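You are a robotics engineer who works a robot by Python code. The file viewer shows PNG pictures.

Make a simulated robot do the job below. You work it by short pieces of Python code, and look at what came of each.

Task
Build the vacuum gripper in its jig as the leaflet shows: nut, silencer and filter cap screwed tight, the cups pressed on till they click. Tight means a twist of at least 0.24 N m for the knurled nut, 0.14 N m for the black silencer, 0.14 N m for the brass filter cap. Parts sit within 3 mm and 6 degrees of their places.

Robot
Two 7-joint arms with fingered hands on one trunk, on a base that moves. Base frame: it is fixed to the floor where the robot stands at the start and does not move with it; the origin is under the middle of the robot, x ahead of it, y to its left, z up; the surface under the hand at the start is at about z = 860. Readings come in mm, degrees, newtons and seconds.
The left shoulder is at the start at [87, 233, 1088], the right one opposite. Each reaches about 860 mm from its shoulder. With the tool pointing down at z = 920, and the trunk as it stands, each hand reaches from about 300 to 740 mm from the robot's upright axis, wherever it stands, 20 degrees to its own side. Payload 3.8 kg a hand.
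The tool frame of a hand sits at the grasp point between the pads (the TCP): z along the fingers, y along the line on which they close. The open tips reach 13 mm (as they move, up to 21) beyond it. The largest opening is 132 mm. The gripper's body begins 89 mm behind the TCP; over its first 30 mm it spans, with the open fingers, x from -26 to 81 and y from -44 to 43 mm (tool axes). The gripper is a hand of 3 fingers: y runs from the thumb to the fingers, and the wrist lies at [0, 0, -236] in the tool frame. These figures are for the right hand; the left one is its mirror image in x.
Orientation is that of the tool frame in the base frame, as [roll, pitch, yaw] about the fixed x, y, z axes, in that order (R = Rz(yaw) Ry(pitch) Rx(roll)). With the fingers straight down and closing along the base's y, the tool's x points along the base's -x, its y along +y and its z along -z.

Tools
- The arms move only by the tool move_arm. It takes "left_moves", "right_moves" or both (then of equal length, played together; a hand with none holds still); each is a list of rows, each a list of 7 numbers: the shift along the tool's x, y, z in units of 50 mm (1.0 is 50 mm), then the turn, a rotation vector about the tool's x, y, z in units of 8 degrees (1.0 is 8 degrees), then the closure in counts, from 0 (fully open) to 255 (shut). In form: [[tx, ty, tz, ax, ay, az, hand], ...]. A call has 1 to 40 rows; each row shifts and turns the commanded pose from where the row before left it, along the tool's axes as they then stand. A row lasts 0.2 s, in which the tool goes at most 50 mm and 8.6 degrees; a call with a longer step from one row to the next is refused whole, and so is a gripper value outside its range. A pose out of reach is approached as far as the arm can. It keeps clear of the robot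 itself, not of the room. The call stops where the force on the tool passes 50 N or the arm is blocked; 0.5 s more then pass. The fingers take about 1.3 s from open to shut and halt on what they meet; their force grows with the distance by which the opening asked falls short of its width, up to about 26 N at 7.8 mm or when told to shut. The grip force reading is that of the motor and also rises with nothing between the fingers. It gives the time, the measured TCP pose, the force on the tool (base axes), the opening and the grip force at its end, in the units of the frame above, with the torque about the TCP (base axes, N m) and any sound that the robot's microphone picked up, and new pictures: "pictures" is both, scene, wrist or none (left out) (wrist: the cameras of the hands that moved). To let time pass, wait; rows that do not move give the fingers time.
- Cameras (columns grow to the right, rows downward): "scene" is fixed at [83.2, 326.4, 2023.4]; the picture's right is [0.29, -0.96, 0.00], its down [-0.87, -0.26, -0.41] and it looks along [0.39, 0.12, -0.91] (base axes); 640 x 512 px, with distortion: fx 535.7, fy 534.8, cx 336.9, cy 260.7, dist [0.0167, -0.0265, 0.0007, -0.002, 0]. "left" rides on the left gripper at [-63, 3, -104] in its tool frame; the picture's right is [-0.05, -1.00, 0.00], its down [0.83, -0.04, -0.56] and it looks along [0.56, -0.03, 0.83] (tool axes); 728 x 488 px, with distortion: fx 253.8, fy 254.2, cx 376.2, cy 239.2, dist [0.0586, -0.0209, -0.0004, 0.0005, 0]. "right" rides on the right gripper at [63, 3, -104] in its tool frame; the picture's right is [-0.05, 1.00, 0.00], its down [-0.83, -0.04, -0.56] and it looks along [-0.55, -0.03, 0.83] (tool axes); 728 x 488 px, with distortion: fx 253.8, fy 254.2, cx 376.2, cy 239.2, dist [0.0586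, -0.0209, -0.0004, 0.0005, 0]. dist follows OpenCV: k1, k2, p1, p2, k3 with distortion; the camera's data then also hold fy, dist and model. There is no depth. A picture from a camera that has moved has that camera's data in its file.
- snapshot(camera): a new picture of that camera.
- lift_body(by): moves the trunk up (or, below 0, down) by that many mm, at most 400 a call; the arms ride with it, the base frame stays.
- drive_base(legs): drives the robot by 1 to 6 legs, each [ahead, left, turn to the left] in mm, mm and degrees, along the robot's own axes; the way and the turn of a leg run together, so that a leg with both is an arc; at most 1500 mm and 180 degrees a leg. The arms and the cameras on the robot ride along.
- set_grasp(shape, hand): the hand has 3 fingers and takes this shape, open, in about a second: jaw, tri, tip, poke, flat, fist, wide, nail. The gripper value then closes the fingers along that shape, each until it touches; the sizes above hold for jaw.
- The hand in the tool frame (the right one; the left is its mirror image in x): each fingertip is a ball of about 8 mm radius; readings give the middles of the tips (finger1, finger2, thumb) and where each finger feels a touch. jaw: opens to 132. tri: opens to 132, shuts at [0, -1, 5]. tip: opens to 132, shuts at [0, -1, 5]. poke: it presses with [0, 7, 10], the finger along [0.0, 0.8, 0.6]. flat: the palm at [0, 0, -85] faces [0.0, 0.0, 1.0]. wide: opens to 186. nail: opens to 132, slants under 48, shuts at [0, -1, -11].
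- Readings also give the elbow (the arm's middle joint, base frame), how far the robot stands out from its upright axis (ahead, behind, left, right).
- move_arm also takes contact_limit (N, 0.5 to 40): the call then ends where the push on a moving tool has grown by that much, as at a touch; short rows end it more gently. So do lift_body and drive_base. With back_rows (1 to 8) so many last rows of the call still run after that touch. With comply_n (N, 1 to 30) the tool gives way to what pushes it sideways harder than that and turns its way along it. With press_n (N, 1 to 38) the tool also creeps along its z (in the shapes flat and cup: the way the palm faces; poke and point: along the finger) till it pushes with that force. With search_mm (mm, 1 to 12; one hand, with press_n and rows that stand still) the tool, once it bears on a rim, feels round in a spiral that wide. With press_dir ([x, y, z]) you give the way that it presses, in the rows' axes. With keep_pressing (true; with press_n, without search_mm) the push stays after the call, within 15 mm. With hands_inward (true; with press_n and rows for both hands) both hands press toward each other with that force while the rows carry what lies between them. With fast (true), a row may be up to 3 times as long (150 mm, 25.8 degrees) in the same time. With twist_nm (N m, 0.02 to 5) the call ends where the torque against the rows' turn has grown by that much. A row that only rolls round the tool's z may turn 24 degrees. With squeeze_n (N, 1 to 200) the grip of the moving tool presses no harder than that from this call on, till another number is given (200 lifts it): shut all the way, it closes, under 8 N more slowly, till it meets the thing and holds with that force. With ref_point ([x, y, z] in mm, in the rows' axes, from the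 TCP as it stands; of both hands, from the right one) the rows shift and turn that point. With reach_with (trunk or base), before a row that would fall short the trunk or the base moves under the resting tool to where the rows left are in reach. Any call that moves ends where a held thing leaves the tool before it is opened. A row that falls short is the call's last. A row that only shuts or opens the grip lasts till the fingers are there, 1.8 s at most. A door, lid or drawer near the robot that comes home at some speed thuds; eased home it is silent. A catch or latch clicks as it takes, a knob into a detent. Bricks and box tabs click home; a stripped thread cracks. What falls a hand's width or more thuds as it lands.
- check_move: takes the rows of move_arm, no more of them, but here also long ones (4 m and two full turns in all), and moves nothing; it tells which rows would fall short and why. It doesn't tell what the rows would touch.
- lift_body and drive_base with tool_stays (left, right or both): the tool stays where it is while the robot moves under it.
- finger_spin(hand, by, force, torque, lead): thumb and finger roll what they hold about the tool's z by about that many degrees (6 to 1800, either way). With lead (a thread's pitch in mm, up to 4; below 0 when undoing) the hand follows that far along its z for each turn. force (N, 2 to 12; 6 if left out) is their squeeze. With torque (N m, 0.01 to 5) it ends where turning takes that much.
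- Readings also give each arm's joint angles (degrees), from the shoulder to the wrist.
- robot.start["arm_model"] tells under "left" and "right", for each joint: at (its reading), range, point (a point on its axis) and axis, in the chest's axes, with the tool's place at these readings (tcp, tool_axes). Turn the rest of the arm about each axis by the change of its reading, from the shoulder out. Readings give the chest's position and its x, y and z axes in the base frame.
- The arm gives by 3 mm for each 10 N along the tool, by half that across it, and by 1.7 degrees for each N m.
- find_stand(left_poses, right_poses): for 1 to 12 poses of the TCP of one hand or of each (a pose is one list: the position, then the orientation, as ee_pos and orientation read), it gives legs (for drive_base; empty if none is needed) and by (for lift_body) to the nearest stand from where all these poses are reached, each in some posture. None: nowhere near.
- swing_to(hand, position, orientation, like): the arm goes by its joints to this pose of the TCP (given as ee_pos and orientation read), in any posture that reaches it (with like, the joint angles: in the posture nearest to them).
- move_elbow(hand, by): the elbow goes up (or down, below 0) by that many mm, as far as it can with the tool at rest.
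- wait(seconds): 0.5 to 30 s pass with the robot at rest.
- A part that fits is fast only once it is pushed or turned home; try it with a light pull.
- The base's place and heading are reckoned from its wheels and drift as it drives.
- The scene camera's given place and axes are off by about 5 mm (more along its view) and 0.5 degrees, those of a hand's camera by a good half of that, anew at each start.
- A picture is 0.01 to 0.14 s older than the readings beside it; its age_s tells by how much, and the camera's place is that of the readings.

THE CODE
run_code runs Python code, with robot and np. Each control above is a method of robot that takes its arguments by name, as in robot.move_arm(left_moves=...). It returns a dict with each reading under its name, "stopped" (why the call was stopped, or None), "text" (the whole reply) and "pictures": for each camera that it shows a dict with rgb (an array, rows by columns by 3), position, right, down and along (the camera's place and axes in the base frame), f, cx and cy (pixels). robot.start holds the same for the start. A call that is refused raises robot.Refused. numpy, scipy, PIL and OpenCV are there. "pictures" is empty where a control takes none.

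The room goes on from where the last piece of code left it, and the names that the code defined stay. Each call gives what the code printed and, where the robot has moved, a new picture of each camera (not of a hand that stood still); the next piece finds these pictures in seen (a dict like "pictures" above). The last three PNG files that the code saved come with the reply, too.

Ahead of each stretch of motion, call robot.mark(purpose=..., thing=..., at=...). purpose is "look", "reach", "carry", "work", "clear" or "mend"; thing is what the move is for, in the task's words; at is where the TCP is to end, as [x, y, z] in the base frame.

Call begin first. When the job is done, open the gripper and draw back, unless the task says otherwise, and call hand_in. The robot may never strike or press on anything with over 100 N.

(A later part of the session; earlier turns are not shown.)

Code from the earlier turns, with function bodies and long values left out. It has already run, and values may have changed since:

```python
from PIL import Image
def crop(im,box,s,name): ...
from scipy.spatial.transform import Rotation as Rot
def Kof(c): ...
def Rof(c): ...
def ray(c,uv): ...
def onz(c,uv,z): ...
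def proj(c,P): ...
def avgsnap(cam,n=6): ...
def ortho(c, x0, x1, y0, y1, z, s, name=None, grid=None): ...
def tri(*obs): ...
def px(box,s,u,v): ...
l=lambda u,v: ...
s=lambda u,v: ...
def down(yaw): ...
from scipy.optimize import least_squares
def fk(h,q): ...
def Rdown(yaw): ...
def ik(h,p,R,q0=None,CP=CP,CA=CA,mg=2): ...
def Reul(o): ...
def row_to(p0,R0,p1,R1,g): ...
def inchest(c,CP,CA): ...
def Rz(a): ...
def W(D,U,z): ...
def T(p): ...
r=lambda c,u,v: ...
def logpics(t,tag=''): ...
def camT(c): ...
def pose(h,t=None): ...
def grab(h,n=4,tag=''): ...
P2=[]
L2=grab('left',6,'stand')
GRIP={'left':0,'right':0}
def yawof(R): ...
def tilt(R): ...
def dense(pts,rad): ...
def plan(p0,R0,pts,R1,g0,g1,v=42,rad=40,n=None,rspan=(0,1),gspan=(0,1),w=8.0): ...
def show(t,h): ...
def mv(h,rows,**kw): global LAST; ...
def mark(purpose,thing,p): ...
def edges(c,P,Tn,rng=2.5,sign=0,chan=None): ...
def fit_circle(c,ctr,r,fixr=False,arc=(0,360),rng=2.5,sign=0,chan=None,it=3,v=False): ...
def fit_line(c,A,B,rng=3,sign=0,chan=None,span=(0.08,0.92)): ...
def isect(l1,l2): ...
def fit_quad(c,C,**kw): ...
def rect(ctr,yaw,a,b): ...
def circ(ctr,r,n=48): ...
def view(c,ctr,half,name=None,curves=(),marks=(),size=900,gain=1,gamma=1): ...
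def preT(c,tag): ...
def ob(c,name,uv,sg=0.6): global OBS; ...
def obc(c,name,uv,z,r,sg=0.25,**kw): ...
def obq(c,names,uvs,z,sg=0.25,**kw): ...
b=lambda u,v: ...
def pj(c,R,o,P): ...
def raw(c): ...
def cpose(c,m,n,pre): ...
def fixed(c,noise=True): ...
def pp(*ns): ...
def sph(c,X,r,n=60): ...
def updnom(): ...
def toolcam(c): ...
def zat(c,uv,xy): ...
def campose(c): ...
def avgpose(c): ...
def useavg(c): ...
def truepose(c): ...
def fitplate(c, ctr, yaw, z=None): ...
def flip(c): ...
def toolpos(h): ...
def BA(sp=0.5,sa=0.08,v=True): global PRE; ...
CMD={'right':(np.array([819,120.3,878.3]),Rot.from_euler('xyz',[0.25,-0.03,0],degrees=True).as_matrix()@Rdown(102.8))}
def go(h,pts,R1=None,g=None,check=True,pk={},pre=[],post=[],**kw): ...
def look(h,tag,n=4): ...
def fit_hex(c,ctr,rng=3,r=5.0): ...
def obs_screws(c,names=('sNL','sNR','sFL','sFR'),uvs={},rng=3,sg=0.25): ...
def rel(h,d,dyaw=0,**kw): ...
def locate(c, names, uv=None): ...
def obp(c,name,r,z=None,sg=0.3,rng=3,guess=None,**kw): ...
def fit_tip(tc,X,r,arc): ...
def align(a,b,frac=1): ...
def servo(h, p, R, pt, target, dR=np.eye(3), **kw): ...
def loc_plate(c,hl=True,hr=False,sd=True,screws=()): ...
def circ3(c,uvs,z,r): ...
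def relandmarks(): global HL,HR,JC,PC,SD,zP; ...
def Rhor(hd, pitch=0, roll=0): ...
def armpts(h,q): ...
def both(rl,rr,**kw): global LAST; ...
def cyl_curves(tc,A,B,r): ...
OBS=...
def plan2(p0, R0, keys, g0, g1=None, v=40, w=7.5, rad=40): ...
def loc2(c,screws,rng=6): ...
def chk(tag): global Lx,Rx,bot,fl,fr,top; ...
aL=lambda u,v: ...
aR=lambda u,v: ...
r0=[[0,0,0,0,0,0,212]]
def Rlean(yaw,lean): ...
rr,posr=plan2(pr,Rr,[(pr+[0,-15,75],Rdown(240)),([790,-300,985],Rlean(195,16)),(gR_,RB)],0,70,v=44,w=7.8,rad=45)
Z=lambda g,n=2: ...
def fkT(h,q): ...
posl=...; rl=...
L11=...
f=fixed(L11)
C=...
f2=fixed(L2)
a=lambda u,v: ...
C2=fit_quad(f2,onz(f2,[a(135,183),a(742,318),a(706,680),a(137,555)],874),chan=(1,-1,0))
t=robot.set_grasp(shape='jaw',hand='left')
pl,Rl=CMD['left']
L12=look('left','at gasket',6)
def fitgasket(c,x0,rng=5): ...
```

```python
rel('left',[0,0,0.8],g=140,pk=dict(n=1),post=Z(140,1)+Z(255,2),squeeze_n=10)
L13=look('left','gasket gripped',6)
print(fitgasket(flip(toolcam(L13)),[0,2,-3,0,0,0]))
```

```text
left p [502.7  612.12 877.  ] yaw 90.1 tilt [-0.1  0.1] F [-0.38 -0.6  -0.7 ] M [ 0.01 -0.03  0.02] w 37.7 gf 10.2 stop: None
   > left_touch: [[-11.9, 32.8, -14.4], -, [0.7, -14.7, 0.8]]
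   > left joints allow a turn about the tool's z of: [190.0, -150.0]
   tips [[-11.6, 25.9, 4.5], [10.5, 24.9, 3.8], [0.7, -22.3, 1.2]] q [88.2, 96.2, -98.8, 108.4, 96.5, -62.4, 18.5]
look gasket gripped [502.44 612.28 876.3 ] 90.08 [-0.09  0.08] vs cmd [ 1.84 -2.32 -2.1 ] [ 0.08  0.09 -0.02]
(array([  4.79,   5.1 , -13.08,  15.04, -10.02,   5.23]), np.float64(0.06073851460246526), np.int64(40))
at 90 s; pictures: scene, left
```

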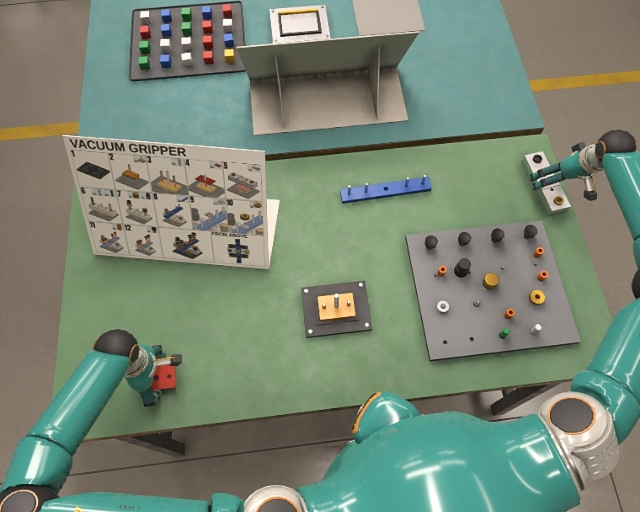

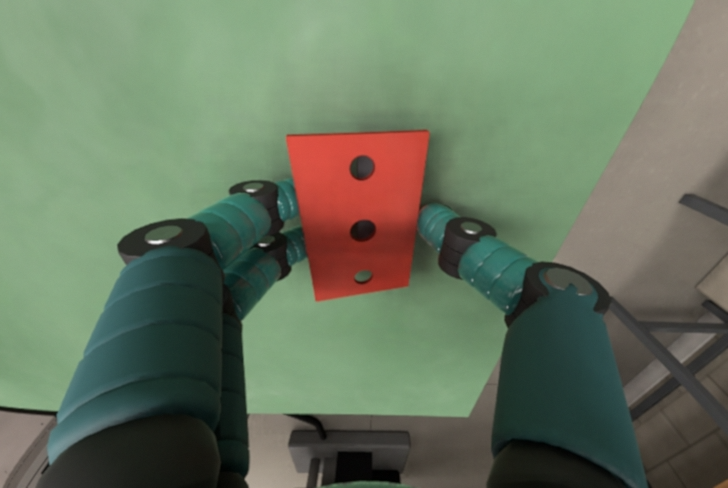

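```python
mark('mend','red gasket',[501,613,878])
mv('left',[[0,0,0,0,0,0,g] for g in (178,168,158,148,136,124)]+Z(124,1))
L14=look('left','gasket released',6)
tc=flip(toolcam(L14)); view(tc,(380,205),(100,100),'a.png',size=1200)
```

```text
left p [502.7  612.12 877.  ] yaw 90.1 tilt [-0.1  0.1] F [-0.43 -0.47  0.  ] M [0.01 0.01 0.01] w 67.2 gf 0.0 stop: None
   > left joints allow a turn about the tool's z of: [190.0, -150.0]
   tips [[-12.1, 42.2, 4.5], [12.1, 42.3, 5.0], [0.4, -43.2, 3.8]] q [88.2, 96.2, -98.8, 108.4, 96.5, -62.4, 18.5]
look gasket released [502.43 612.28 876.3 ] 90.08 [-0.09  0.08] vs cmd [ 1.83 -2.32 -2.1 ] [ 0.08  0.09 -0.02]
a.png origin (280, 105) scale 6
at 94 s; pictures: scene, left, a.png
```

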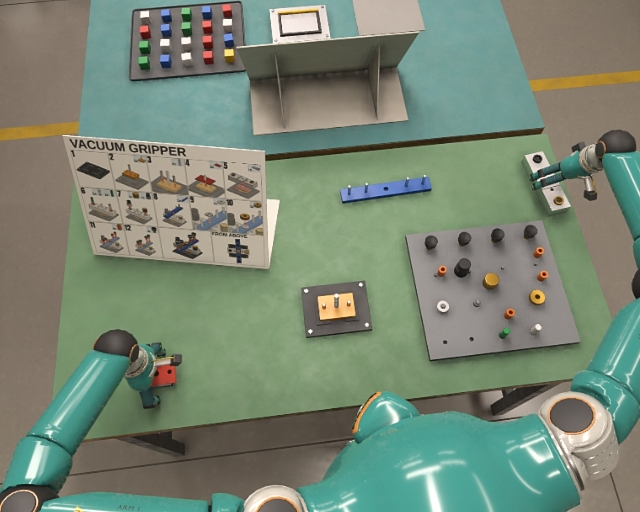

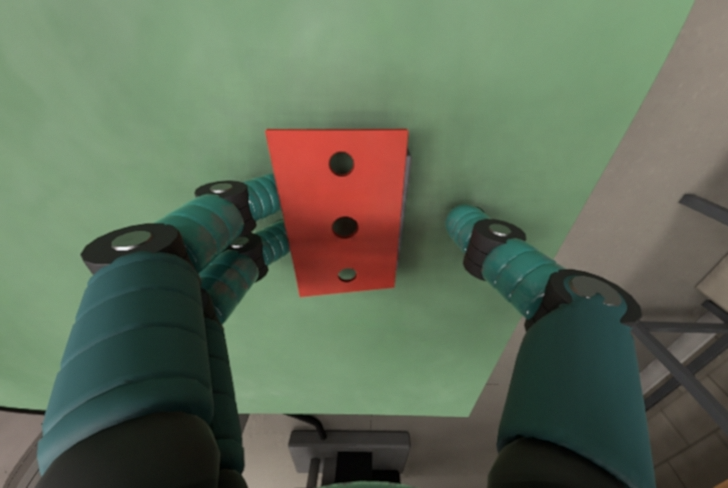

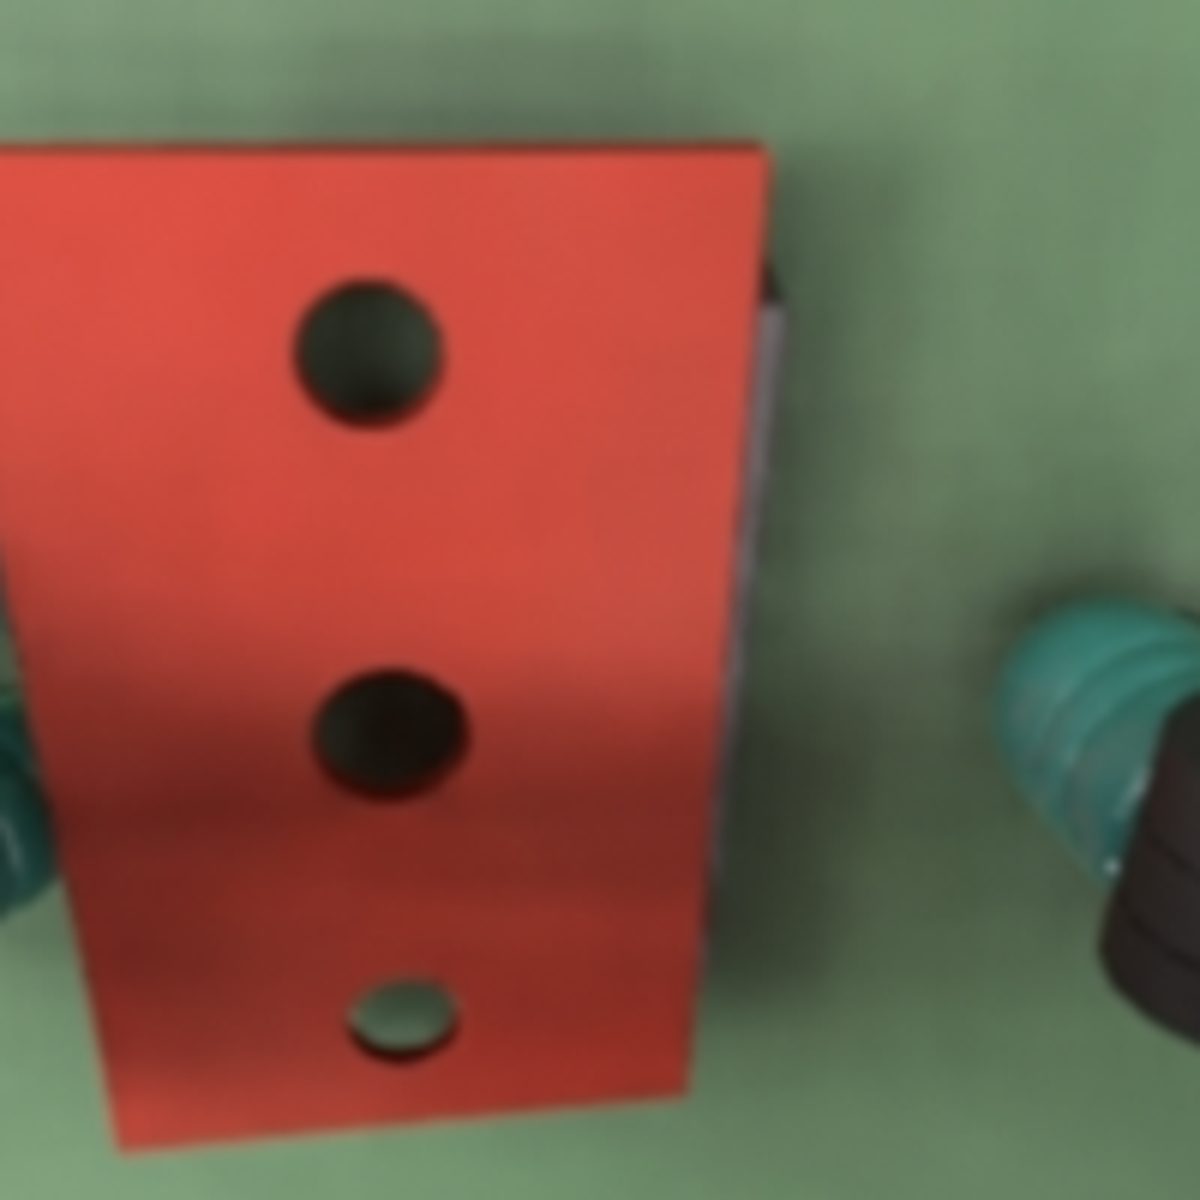

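```python
tc=flip(toolcam(L14))
def pnp(c,P,uv,x0):
    f=lambda x:(proj(c,np.array(P)@Rot.from_euler('xyz',x[3:],degrees=True).as_matrix().T+x[:3])-np.array(uv)).ravel()
    s=least_squares(f,x0); return s.x,np.abs(s.fun).max()
x,e=pnp(tc,[[-40,-25,0],[-40,25,0],[40,25,0],[40,-25,0],[-28,0,0],[0,0,0],[28,0,0]],[(266.5,129.5),(408,129.5),(394.5,287.5),(299,297),(341,163.5),(345,227),(347,274.5)],[0,-12,0,0,0,0]); print(x,e)
x,e,n=fitgasket(tc,x,2); print(x,e,n)
a=lambda u,v:px((280,105),6,u,v)
print('riser edge',onz(tc,[a(785,303),a(748,650),a(712,915)],-3.9))
tc=flip(toolcam(L13)); print(pnp(tc,[[-40,-25,0],[-40,25,0],[40,25,0],[40,-25,0],[-28,0,0],[0,0,0],[28,0,0]],[(286,135),(430,131),(408,286),(315.5,301.5),(362,167.5),(363,230),(363.5,277)],[0,-12,0,0,0,0]))
view(flip(toolcam(L12)),(384,160),25,'a.png',gain=1.5,curves=[circ([-27.5,2.9,-1.83],4.5),circ([-27.5,2.9,-3.83],4.5),circ([-27.5,2.9,-4.83],4.5)])
view(flip(toolcam(L12)),(377,269),18,'b.png',gain=1.8,curves=[circ([28.5,2.9,-1.83],4.5),circ([28.5,2.9,-3.83],4.5),circ([28.5,2.9,-4.83],4.5)])
```

```text
[  1.4  -12.68   1.09  -8.82  -1.18   1.5 ] 0.7690089496816199
[  1.02 -12.74   2.1   -8.96  -0.23   1.5 ] 0.10337749711646127 130
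riser edge [[-29.9   13.28  -3.9 ]
 [ -4.22  13.79  -3.9 ]
 [ 21.19  13.59  -3.9 ]]
(array([  1.16,  -4.52,   3.76, -13.23,   1.48,   1.57]), np.float64(0.43260818697456216))
a.png origin (359, 135) scale 18
b.png origin (359, 251) scale 25
at 94 s; pictures: a.png, b.png
```

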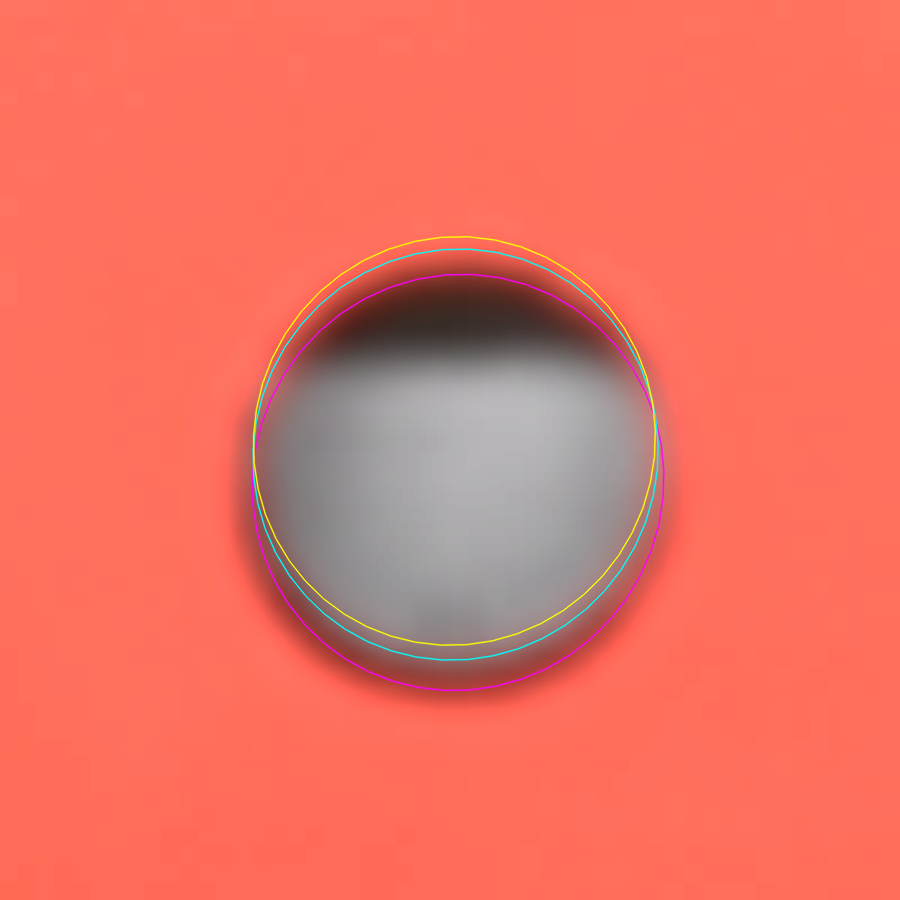

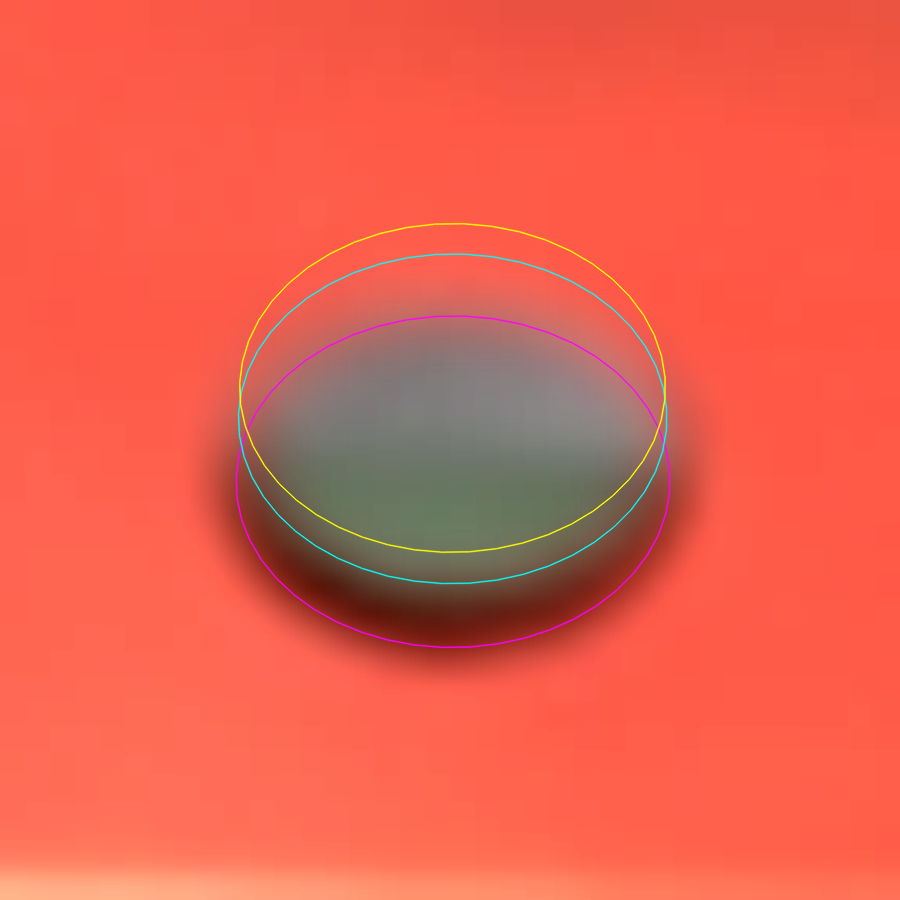

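```python
pl,Rl=CMD['left']
go('left',[pl+[-19,0,-2]],Rl,pk=dict(n=6),post=Z(124,1))
L15=look('left','gasket pushed back',6); tc=flip(toolcam(L15))
x,e,n=fitgasket(tc,[1,-12.7,2.1,-13,0,1.5],5); print(x,e,n)
p,R=avgpose(L15); print(p+R@(x[:3]*[1,-1,-1]))
```

```text
left p [485.59 614.55 877.5 ] yaw 90.1 tilt [0.1 0.3] F [ 4.66 -0.12  2.2 ] M [-0.04 -0.06  0.03] w 69.8 gf 0.1 stop: None
   > left_touch: [[-12.0, 48.8, -15.4], [11.4, 48.3, -15.8], -]
   > left joints allow a turn about the tool's z of: [190.0, -150.0]
   tips [[-12.5, 45.4, 4.8], [12.3, 43.6, 4.7], [0.4, -43.2, 3.8]] q [87.4, 99.3, -98.7, 111.7, 95.4, -61.5, 18.9]
look gasket pushed back [485.46 614.25 877.59] 90.10 [0.13 0.21] vs cmd [ 3.86 -0.35  1.19] [ 0.21 -0.13 -0.  ]
[-74.15  -0.96  90.54   2.63  14.03  31.51] 1.6930901125533637e-13 6
[486.35 539.77 967.85]
at 95 s; pictures: scene, left
```

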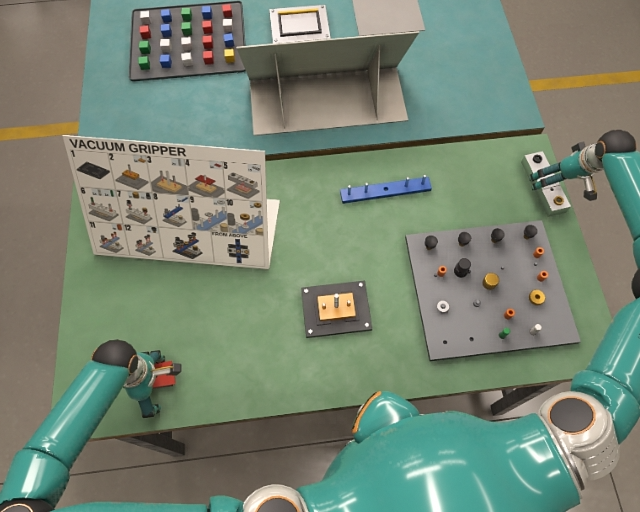

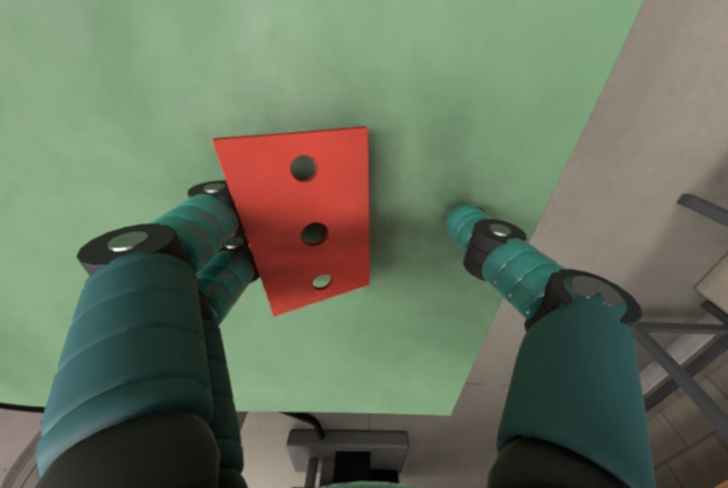

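```python
view(tc,(300,220),(110,110),'a.png',size=1320,gain=1.3)
GP=[[-40,-25,0],[-40,25,0],[40,25,0],[40,-25,0],[-28,0,0],[0,0,0],[28,0,0]]
x,e=pnp(tc,GP,[(213,139.5),(368,128),(370.5,284),(273.5,316),(303,168),(314,234),(322,281.5)],[0,-25,5,-20,0,0]); print(x,e)
x,e,n=fitgasket(tc,x,2); print(x,e,n)
Rg=Rot.from_euler('xyz',x[3:],degrees=True).as_matrix()
for P in GP[:4]: q=(Rg@(np.array(P)-[0,0,2])+x[:3])*[1,-1,-1]; print(q,p+R@q)
tc2=toolcam(L12)
view(tc2,(380,215),(130,70),'b.png',size=1560,curves=[sph(tc2,np.array(x_),r_) for x_,r_ in zip([[-11.9,39.5,4.9],[11.9,39.5,4.9],[0,-44.2,3.7]],(8,8,9))])
```

```text
a.png origin (190, 110) scale 6
[  1.89 -24.97   6.87 -24.02   0.19   2.77] 1.1639184962720606
[  1.37 -24.82   7.89 -25.05   0.66   2.51] 0.1038297972819546 128
[-37.46  50.04 -17.12] [535.53 576.82 894.68]
[-39.69   4.8    4.05] [490.35 574.59 873.4 ]
[40.23  1.29  4.97] [486.7  654.5  872.77]
[ 42.46  46.53 -16.2 ] [531.89 656.73 894.05]
b.png origin (250, 145) scale 6
at 95 s; pictures: a.png, b.png
```

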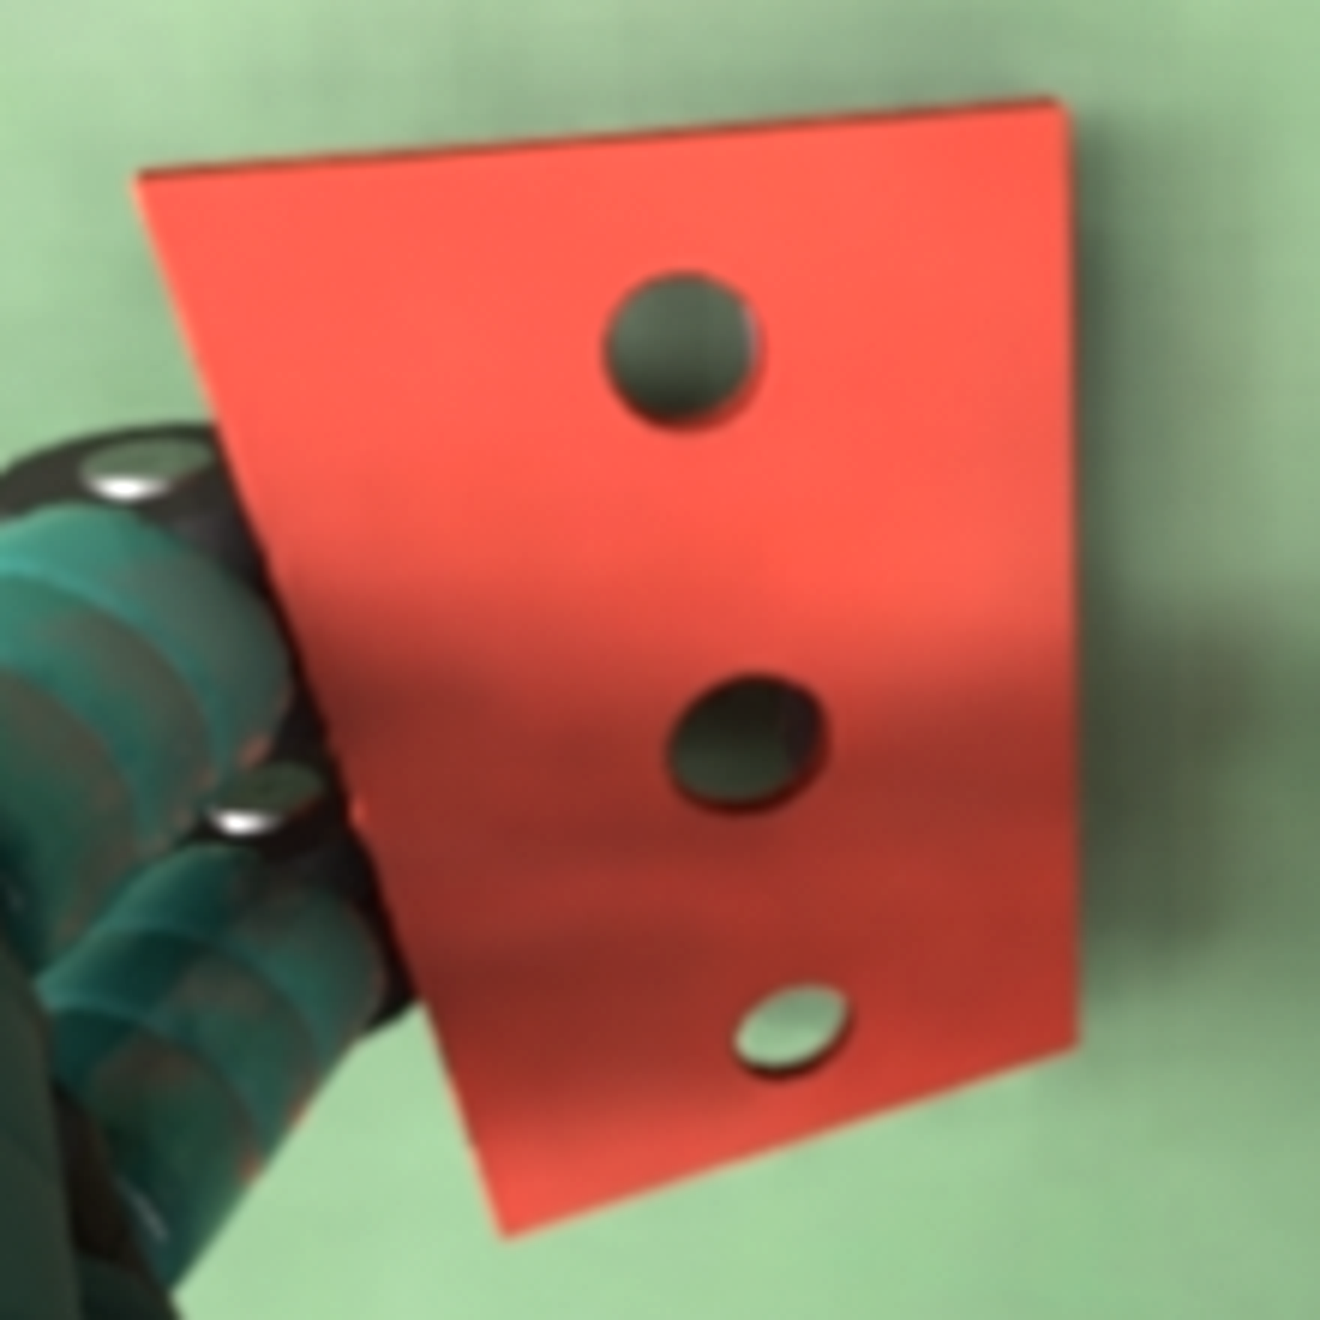

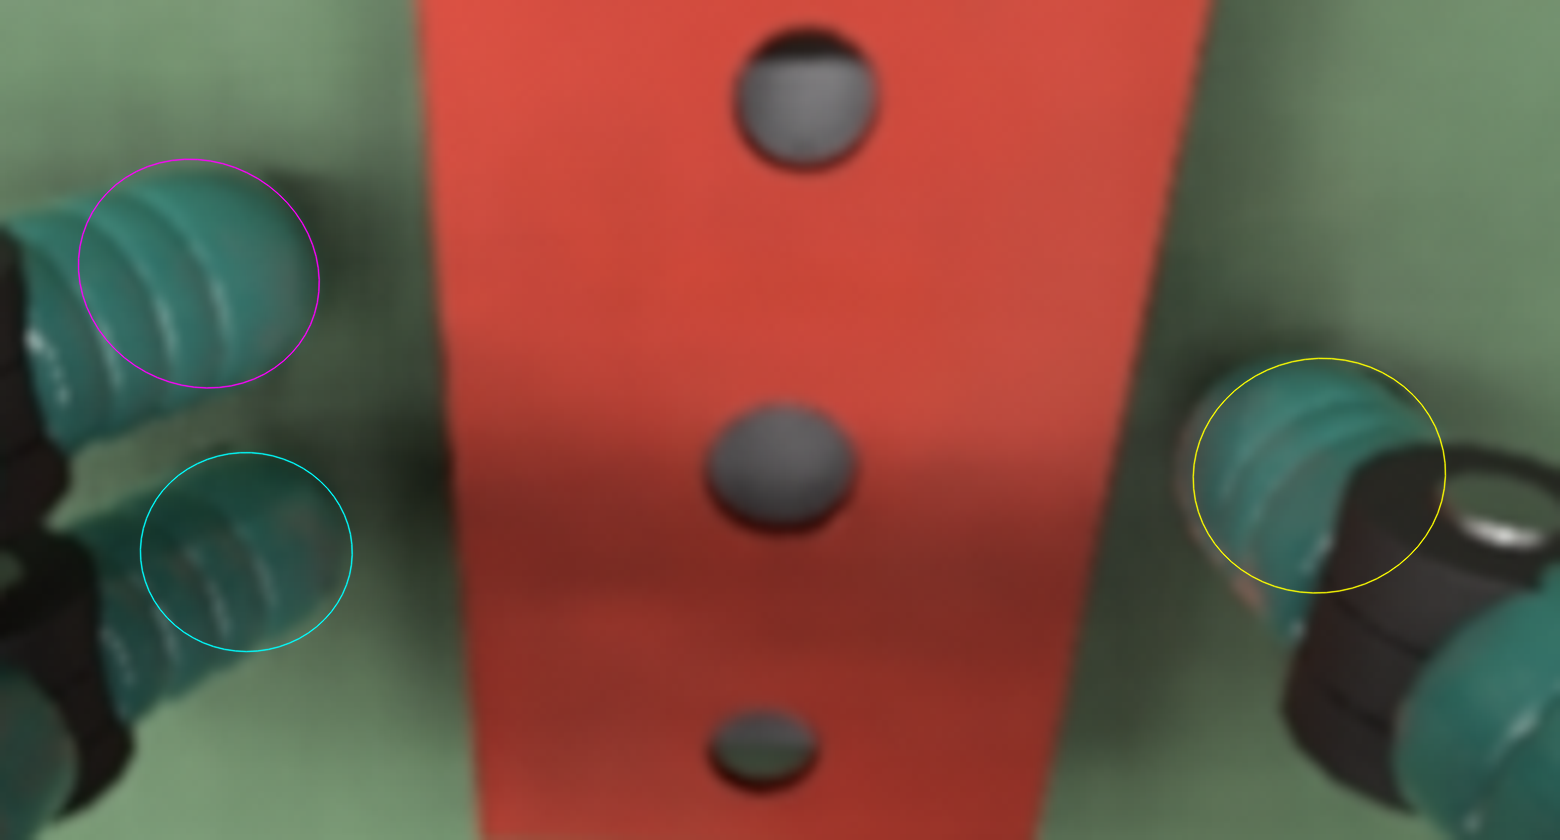

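```python
Lx=look('left','Lg1',4)
cx=fixed(Lx)
Image.fromarray(Lx['rgb']).resize((1456,976),Image.BICUBIC).save('a.png')
s=robot.snapshot(camera='scene')
print(s.keys() if isinstance(s,dict) else s)
sc=s['pictures']['scene']
Image.fromarray(sc['rgb']).resize((1280,1024),Image.BICUBIC).save('b.png')
print(toolcam(Lx)['position'])
```

```text
look Lg1 [485.46 614.25 877.59] 90.10 [0.13 0.21] vs cmd [ 3.86 -0.35  1.19] [ 0.21 -0.13 -0.  ]
dict_keys(['stopped', 'text', 'taken', 'pictures'])
[-58.18   1.93 -98.47]
at 95 s; pictures: a.png, b.png
```

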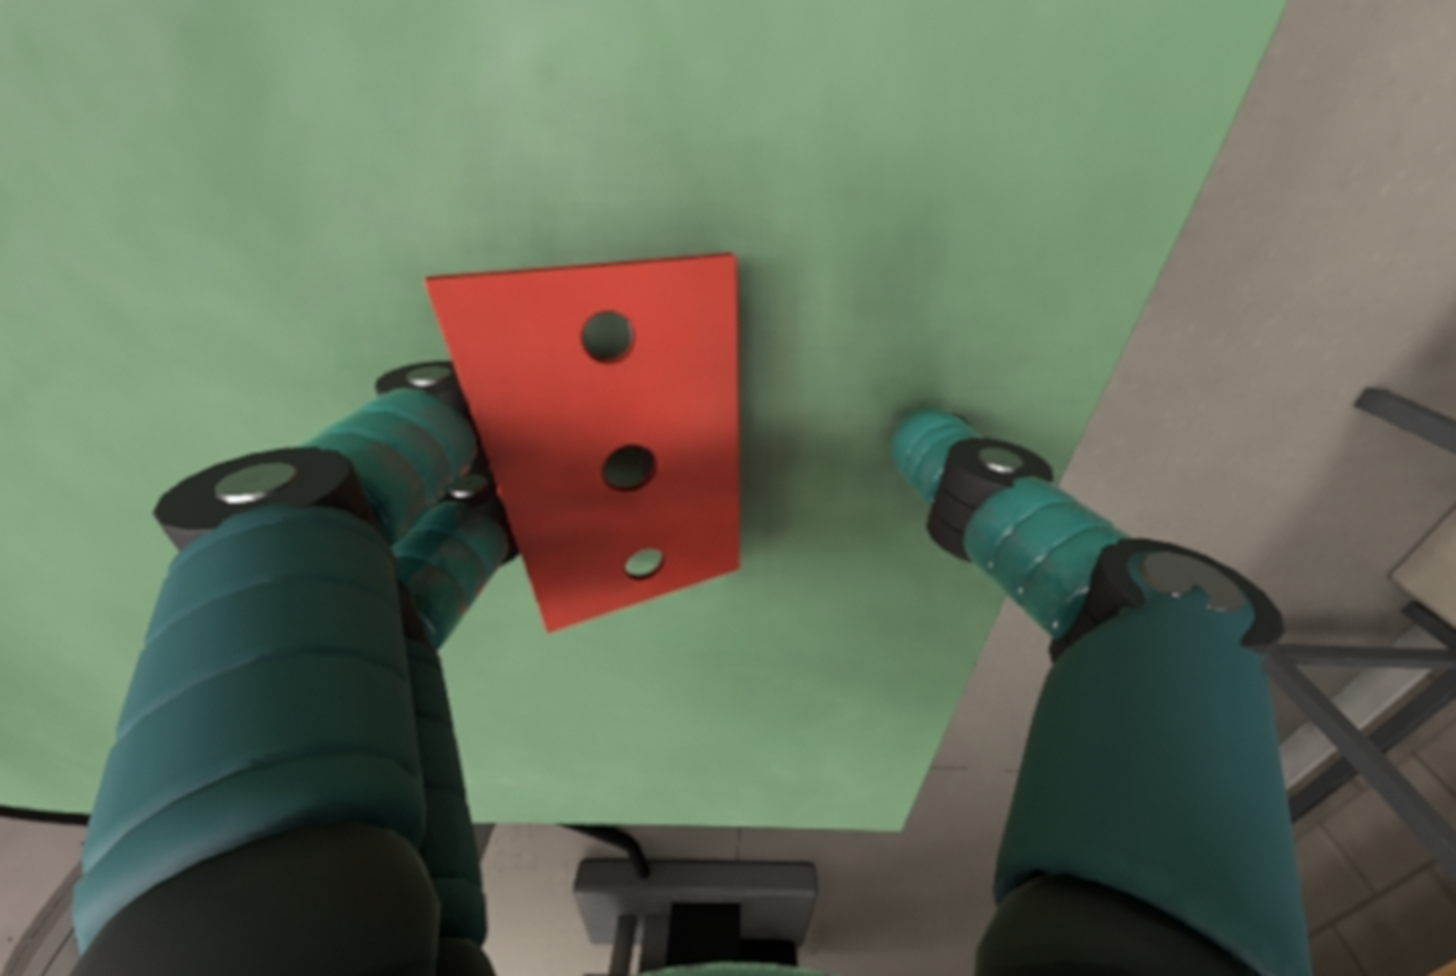

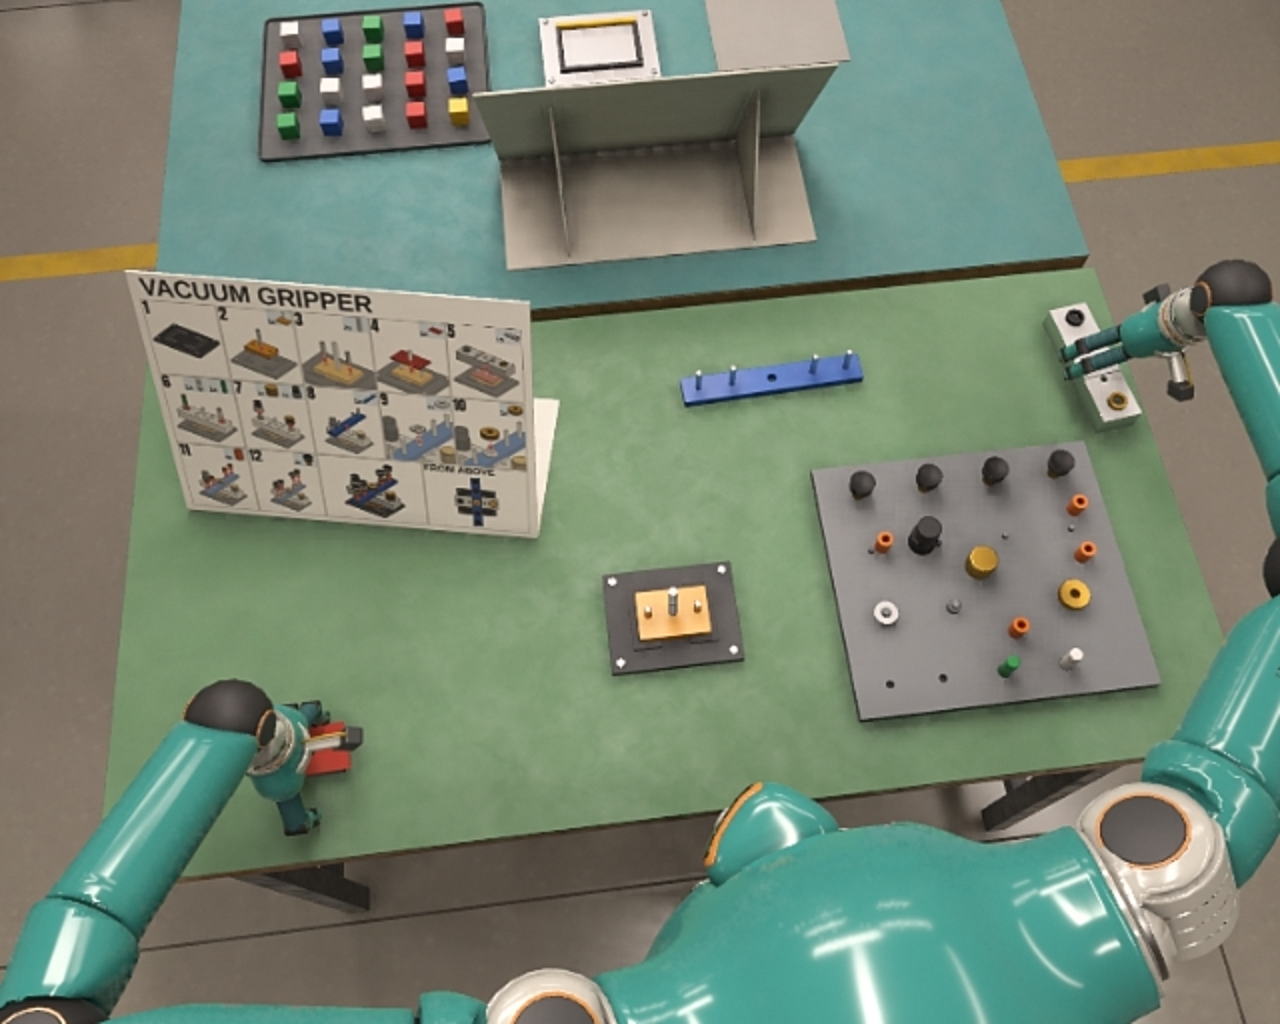

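```python
g_=globals()
pics=[(k,v) for k,v in g_.items() if isinstance(v,dict) and 'rgb' in v and v.get('cam')=='left']
for k,v in pics:
    try:
        p,R=avgpose(v); print(k,v.get('tag'),np.round(p,1),round(yawof(R),1))
    except Exception as e: print(k,e)
```

```text
L0 'R'
L1 'R'
L2 stand [ 596.2  523.  1202.6] 189.6
L0t L0 [ 563.8  113.8 1112.5] 155.8
L1t L1 [ 565.6  113.2 1200.1] 155.8
tc gasket pushed back [245.4 308.1 435.9] 45.0
f2 stand [ 593.7  521.8 1200. ] 189.5
f over gasket [499.8 616.2 921.4] 90.0
L3 over lying pin [ 555.1 -103.2  923.7] 171.2
L4 nails down [ 557.  -101.4  875.9] 171.3
L5 nails on tray [ 556.4 -101.4  871.3] 171.3
L6 pin gripped [ 555.8 -100.5  870.9] 171.3
L7 pin lifted [ 554.9 -100.7  887.8] 171.3
L8 pin upright [609.5 255.6 931.1] 60.5
L9 pin over hole [623.2 235.1 909.3] 61.3
fl pin released [623.2 233.7 896.9] 61.8
L10 pin at mouth [621.1 237.5 905.3] 61.2
Lx Lg1 [485.5 614.3 877.6] 90.1
L11 over gasket [500.6 613.7 923.9] 90.1
L12 at gasket [502.3 612.3 876.4] 90.1
L13 gasket gripped [502.4 612.3 876.3] 90.1
L14 gasket released [502.4 612.3 876.3] 90.1
L15 gasket pushed back [485.5 614.3 877.6] 90.1
tc2 at gasket [253.9 305.3 441.4] 45.4
cx Lg1 [484.7 617.  874.7] 90.0
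at 95 s; pictures: none, as the robot has not moved
```

```python
def crop(c,x0,y0,w,h,s=3,gain=1.0):
    I=np.array(Image.fromarray(c['rgb']).crop((x0,y0,x0+w,y0+h)).resize((w*s,h*s),Image.BICUBIC)); return np.clip(I*gain,0,255).astype(np.uint8)
ims=[crop(c,170,80,400,270,2,1.3) for c in (L12,L13,L14,L15)]
Image.fromarray(np.vstack([np.hstack(ims[:2]),np.hstack(ims[2:])])).save('a.png')
Image.fromarray(crop(L11,220,100,320,240,4,1.3)).save('b.png')
print([ (i,c.get('tag'),c['cam']) for i,c in enumerate(P2)][-14:])
```

```text
[(39, 'observer', 'right'), (40, 'pin at mouth 2', 'left'), (41, 'observer', 'right'), (42, 'pin tip in', 'left'), (43, 'observer', 'right'), (44, 'pin released', 'left'), (45, 'observer', 'right'), (46, 'over gasket', 'left'), (47, 'over body', 'right'), (48, 'at gasket', 'left'), (49, 'gasket gripped', 'left'), (50, 'gasket released', 'left'), (51, 'gasket pushed back', 'left'), (52, 'Lg1', 'left')]
at 95 s; pictures: a.png, b.png
```

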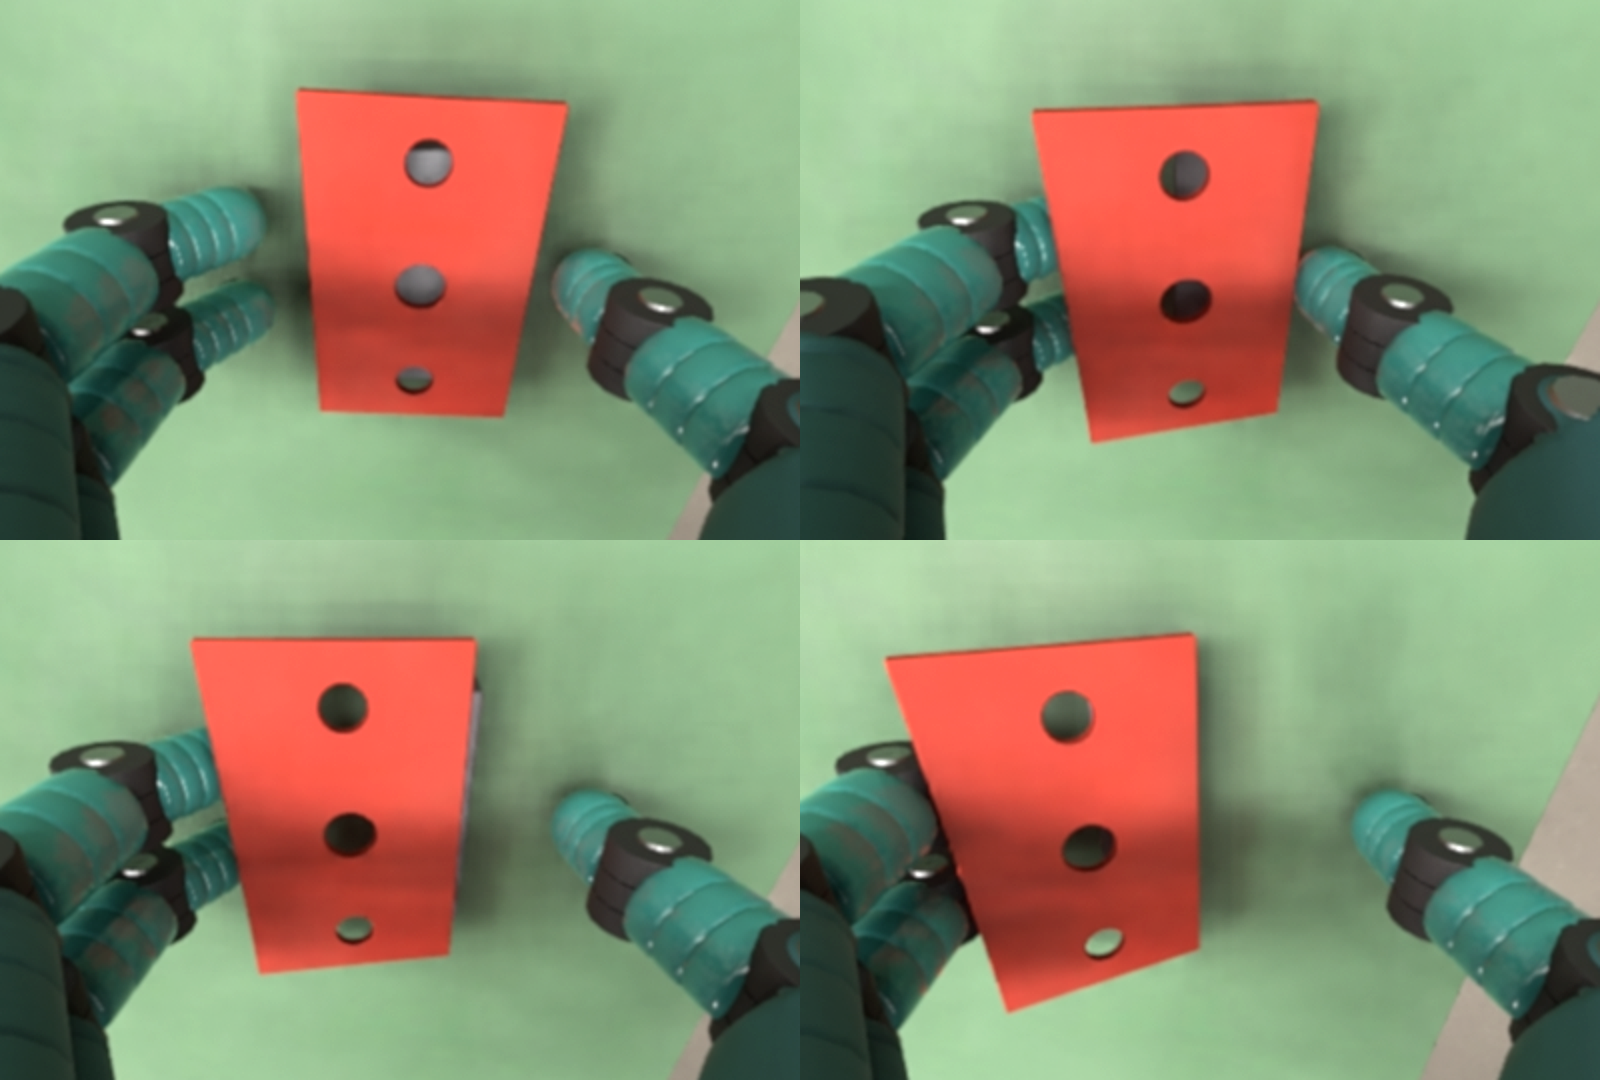

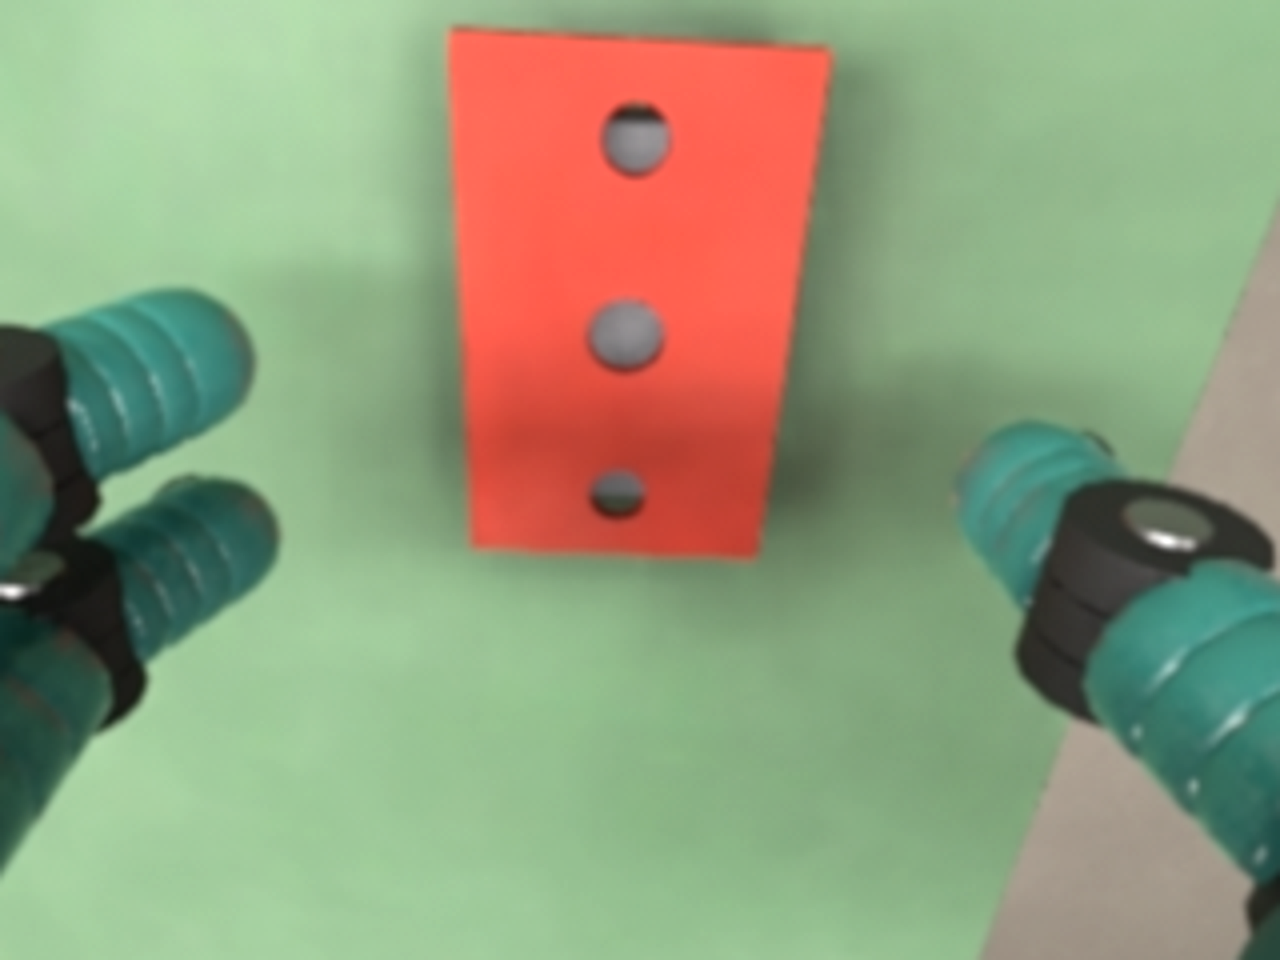

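```python
def gfit(c,x0,rng=5):
    fc=flip(toolcam(c)); x,e,n=fitgasket(fc,x0,rng); x,e,n=fitgasket(fc,x,2)
    R=Rot.from_euler('xyz',x[3:],degrees=True).as_matrix()
    lo=x[:3]+R@[0,25,0]; hi=x[:3]+R@[0,-25,0]
    print(c['tag'],np.round(x,2),'err %.2f n %d'%(e,n),'thumb edge (tool)',np.round(lo*[1,-1,-1],1),'finger edge',np.round(hi*[1,-1,-1],1))
    return x,fc,R
def gcurves(x):
    R=Rot.from_euler('xyz',x[3:],degrees=True).as_matrix()
    cs=[rect([0,0,0],0,80,50)]+[circ(cc,r_) for cc,r_ in (((28,0,0),4.5),((0,0,0),5.65),((-28,0,0),4.6))]
    return [np.array(c_)@R.T+x[:3] for c_ in cs]
def gpnp(c,corners):
    fc=flip(toolcam(c)); Pm=np.array([[-40,-25,0],[-40,25,0],[40,25,0],[40,-25,0.]])
    f=lambda x:(proj(fc,Pm@Rot.from_euler('xyz',x[3:],degrees=True).as_matrix().T+x[:3])-np.array(corners)).ravel()
    s=least_squares(f,[0,0,0,-5,0,0.]); return s.x
cr=lambda u,v,ox,oy:((u-ox)/2+170-.25,(v-oy)/2+80-.25)
x12=gpnp(L12,[cr(298,90,0,0),cr(567,104,0,0),cr(504,416,0,0),cr(321,410,0,0)])
x13=gpnp(L13,[cr(1033,112,800,0),cr(1319,102,800,0),cr(1278,411,800,0),cr(1092,443,800,0)])
x14=gpnp(L14,[cr(192,640,0,540),cr(477,640,0,540),cr(449,953,0,540),cr(260,973,0,540)])
x15=gpnp(L15,[cr(886,659,800,540),cr(1196,635,800,540),cr(1199,947,800,540),cr(1008,1012,800,540)])
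for c,x in ((L12,x12),(L13,x13),(L14,x14),(L15,x15)): gfit(c,x,3)
```

```text
at gasket [ 0.48  2.92 -1.84 -0.08 -0.28  0.09] err 0.10 n 130 thumb edge (tool) [  0.4 -27.9   1.9] finger edge [ 0.5 22.1  1.8]
gasket gripped [  0.97  -4.67   4.3  -13.51   1.84   1.62] err 0.10 n 130 thumb edge (tool) [  0.1 -19.6   1.5] finger edge [  1.8  29.  -10.1]
gasket released [  1.03 -12.74   2.08  -8.96  -0.26   1.51] err 0.10 n 130 thumb edge (tool) [  0.4 -11.9   1.8] finger edge [ 1.7 37.4 -6. ]
gasket pushed back [  1.37 -24.82   7.88 -25.06   0.65   2.51] err 0.10 n 128 thumb edge (tool) [0.3 2.2 2.7] finger edge [  2.5  47.4 -18.5]
at 95 s; pictures: none, as the robot has not moved
```

```python
t=robot.wait(seconds=1.0); LAST=t
print([l for l in t['text'].split('\n') if l.startswith('left') or l.startswith('clock')])
Lx=look('left','Lg2',4); xg,fc,Rg=gfit(Lx,x15,3)
I=crop(Lx,330,110,80,200,6,1.5); Image.fromarray(I).save('a.png')
```

```text
['clock: 96.4', 'left_ee_pos: [187.9, 757.6, 875.8]', 'left_orientation: [-179.8, -0.2, 114.3]', 'left_ft_force: [-0.5, 0.7, 0.0]', 'left_mean force: [1.53, 0.77, 1.0]', 'left_moment: [0.0, -0.01, -0.01]', 'left_gripper_width: 67.1', 'left_grip_force: 0.1', 'left_shape: jaw', 'left_fingertips: [[-11.8, 41.2, 4.6], [12.1, 41.3, 6.2], [0.4, -43.2, 3.8]]', 'left_joint angles: [87.3, 99.4, -98.9, 111.9, 95.3, -61.6, 18.9]', 'left_elbow: [-68.8, 703.4, 1250.6]']
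look Lg2 [482.29 614.   875.79] 90.08 [-0.16  0.2 ] vs cmd [ 0.69 -0.6  -0.61] [ 0.2   0.16 -0.02]
Lg2 [-27.07 -26.43  25.06 -57.3  -74.86  53.27] err 0.16 n 19 thumb edge (tool) [-25.7   2.1 -19.6] finger edge [-28.4  50.8 -30.6]
at 96 s; pictures: scene, a.png
```

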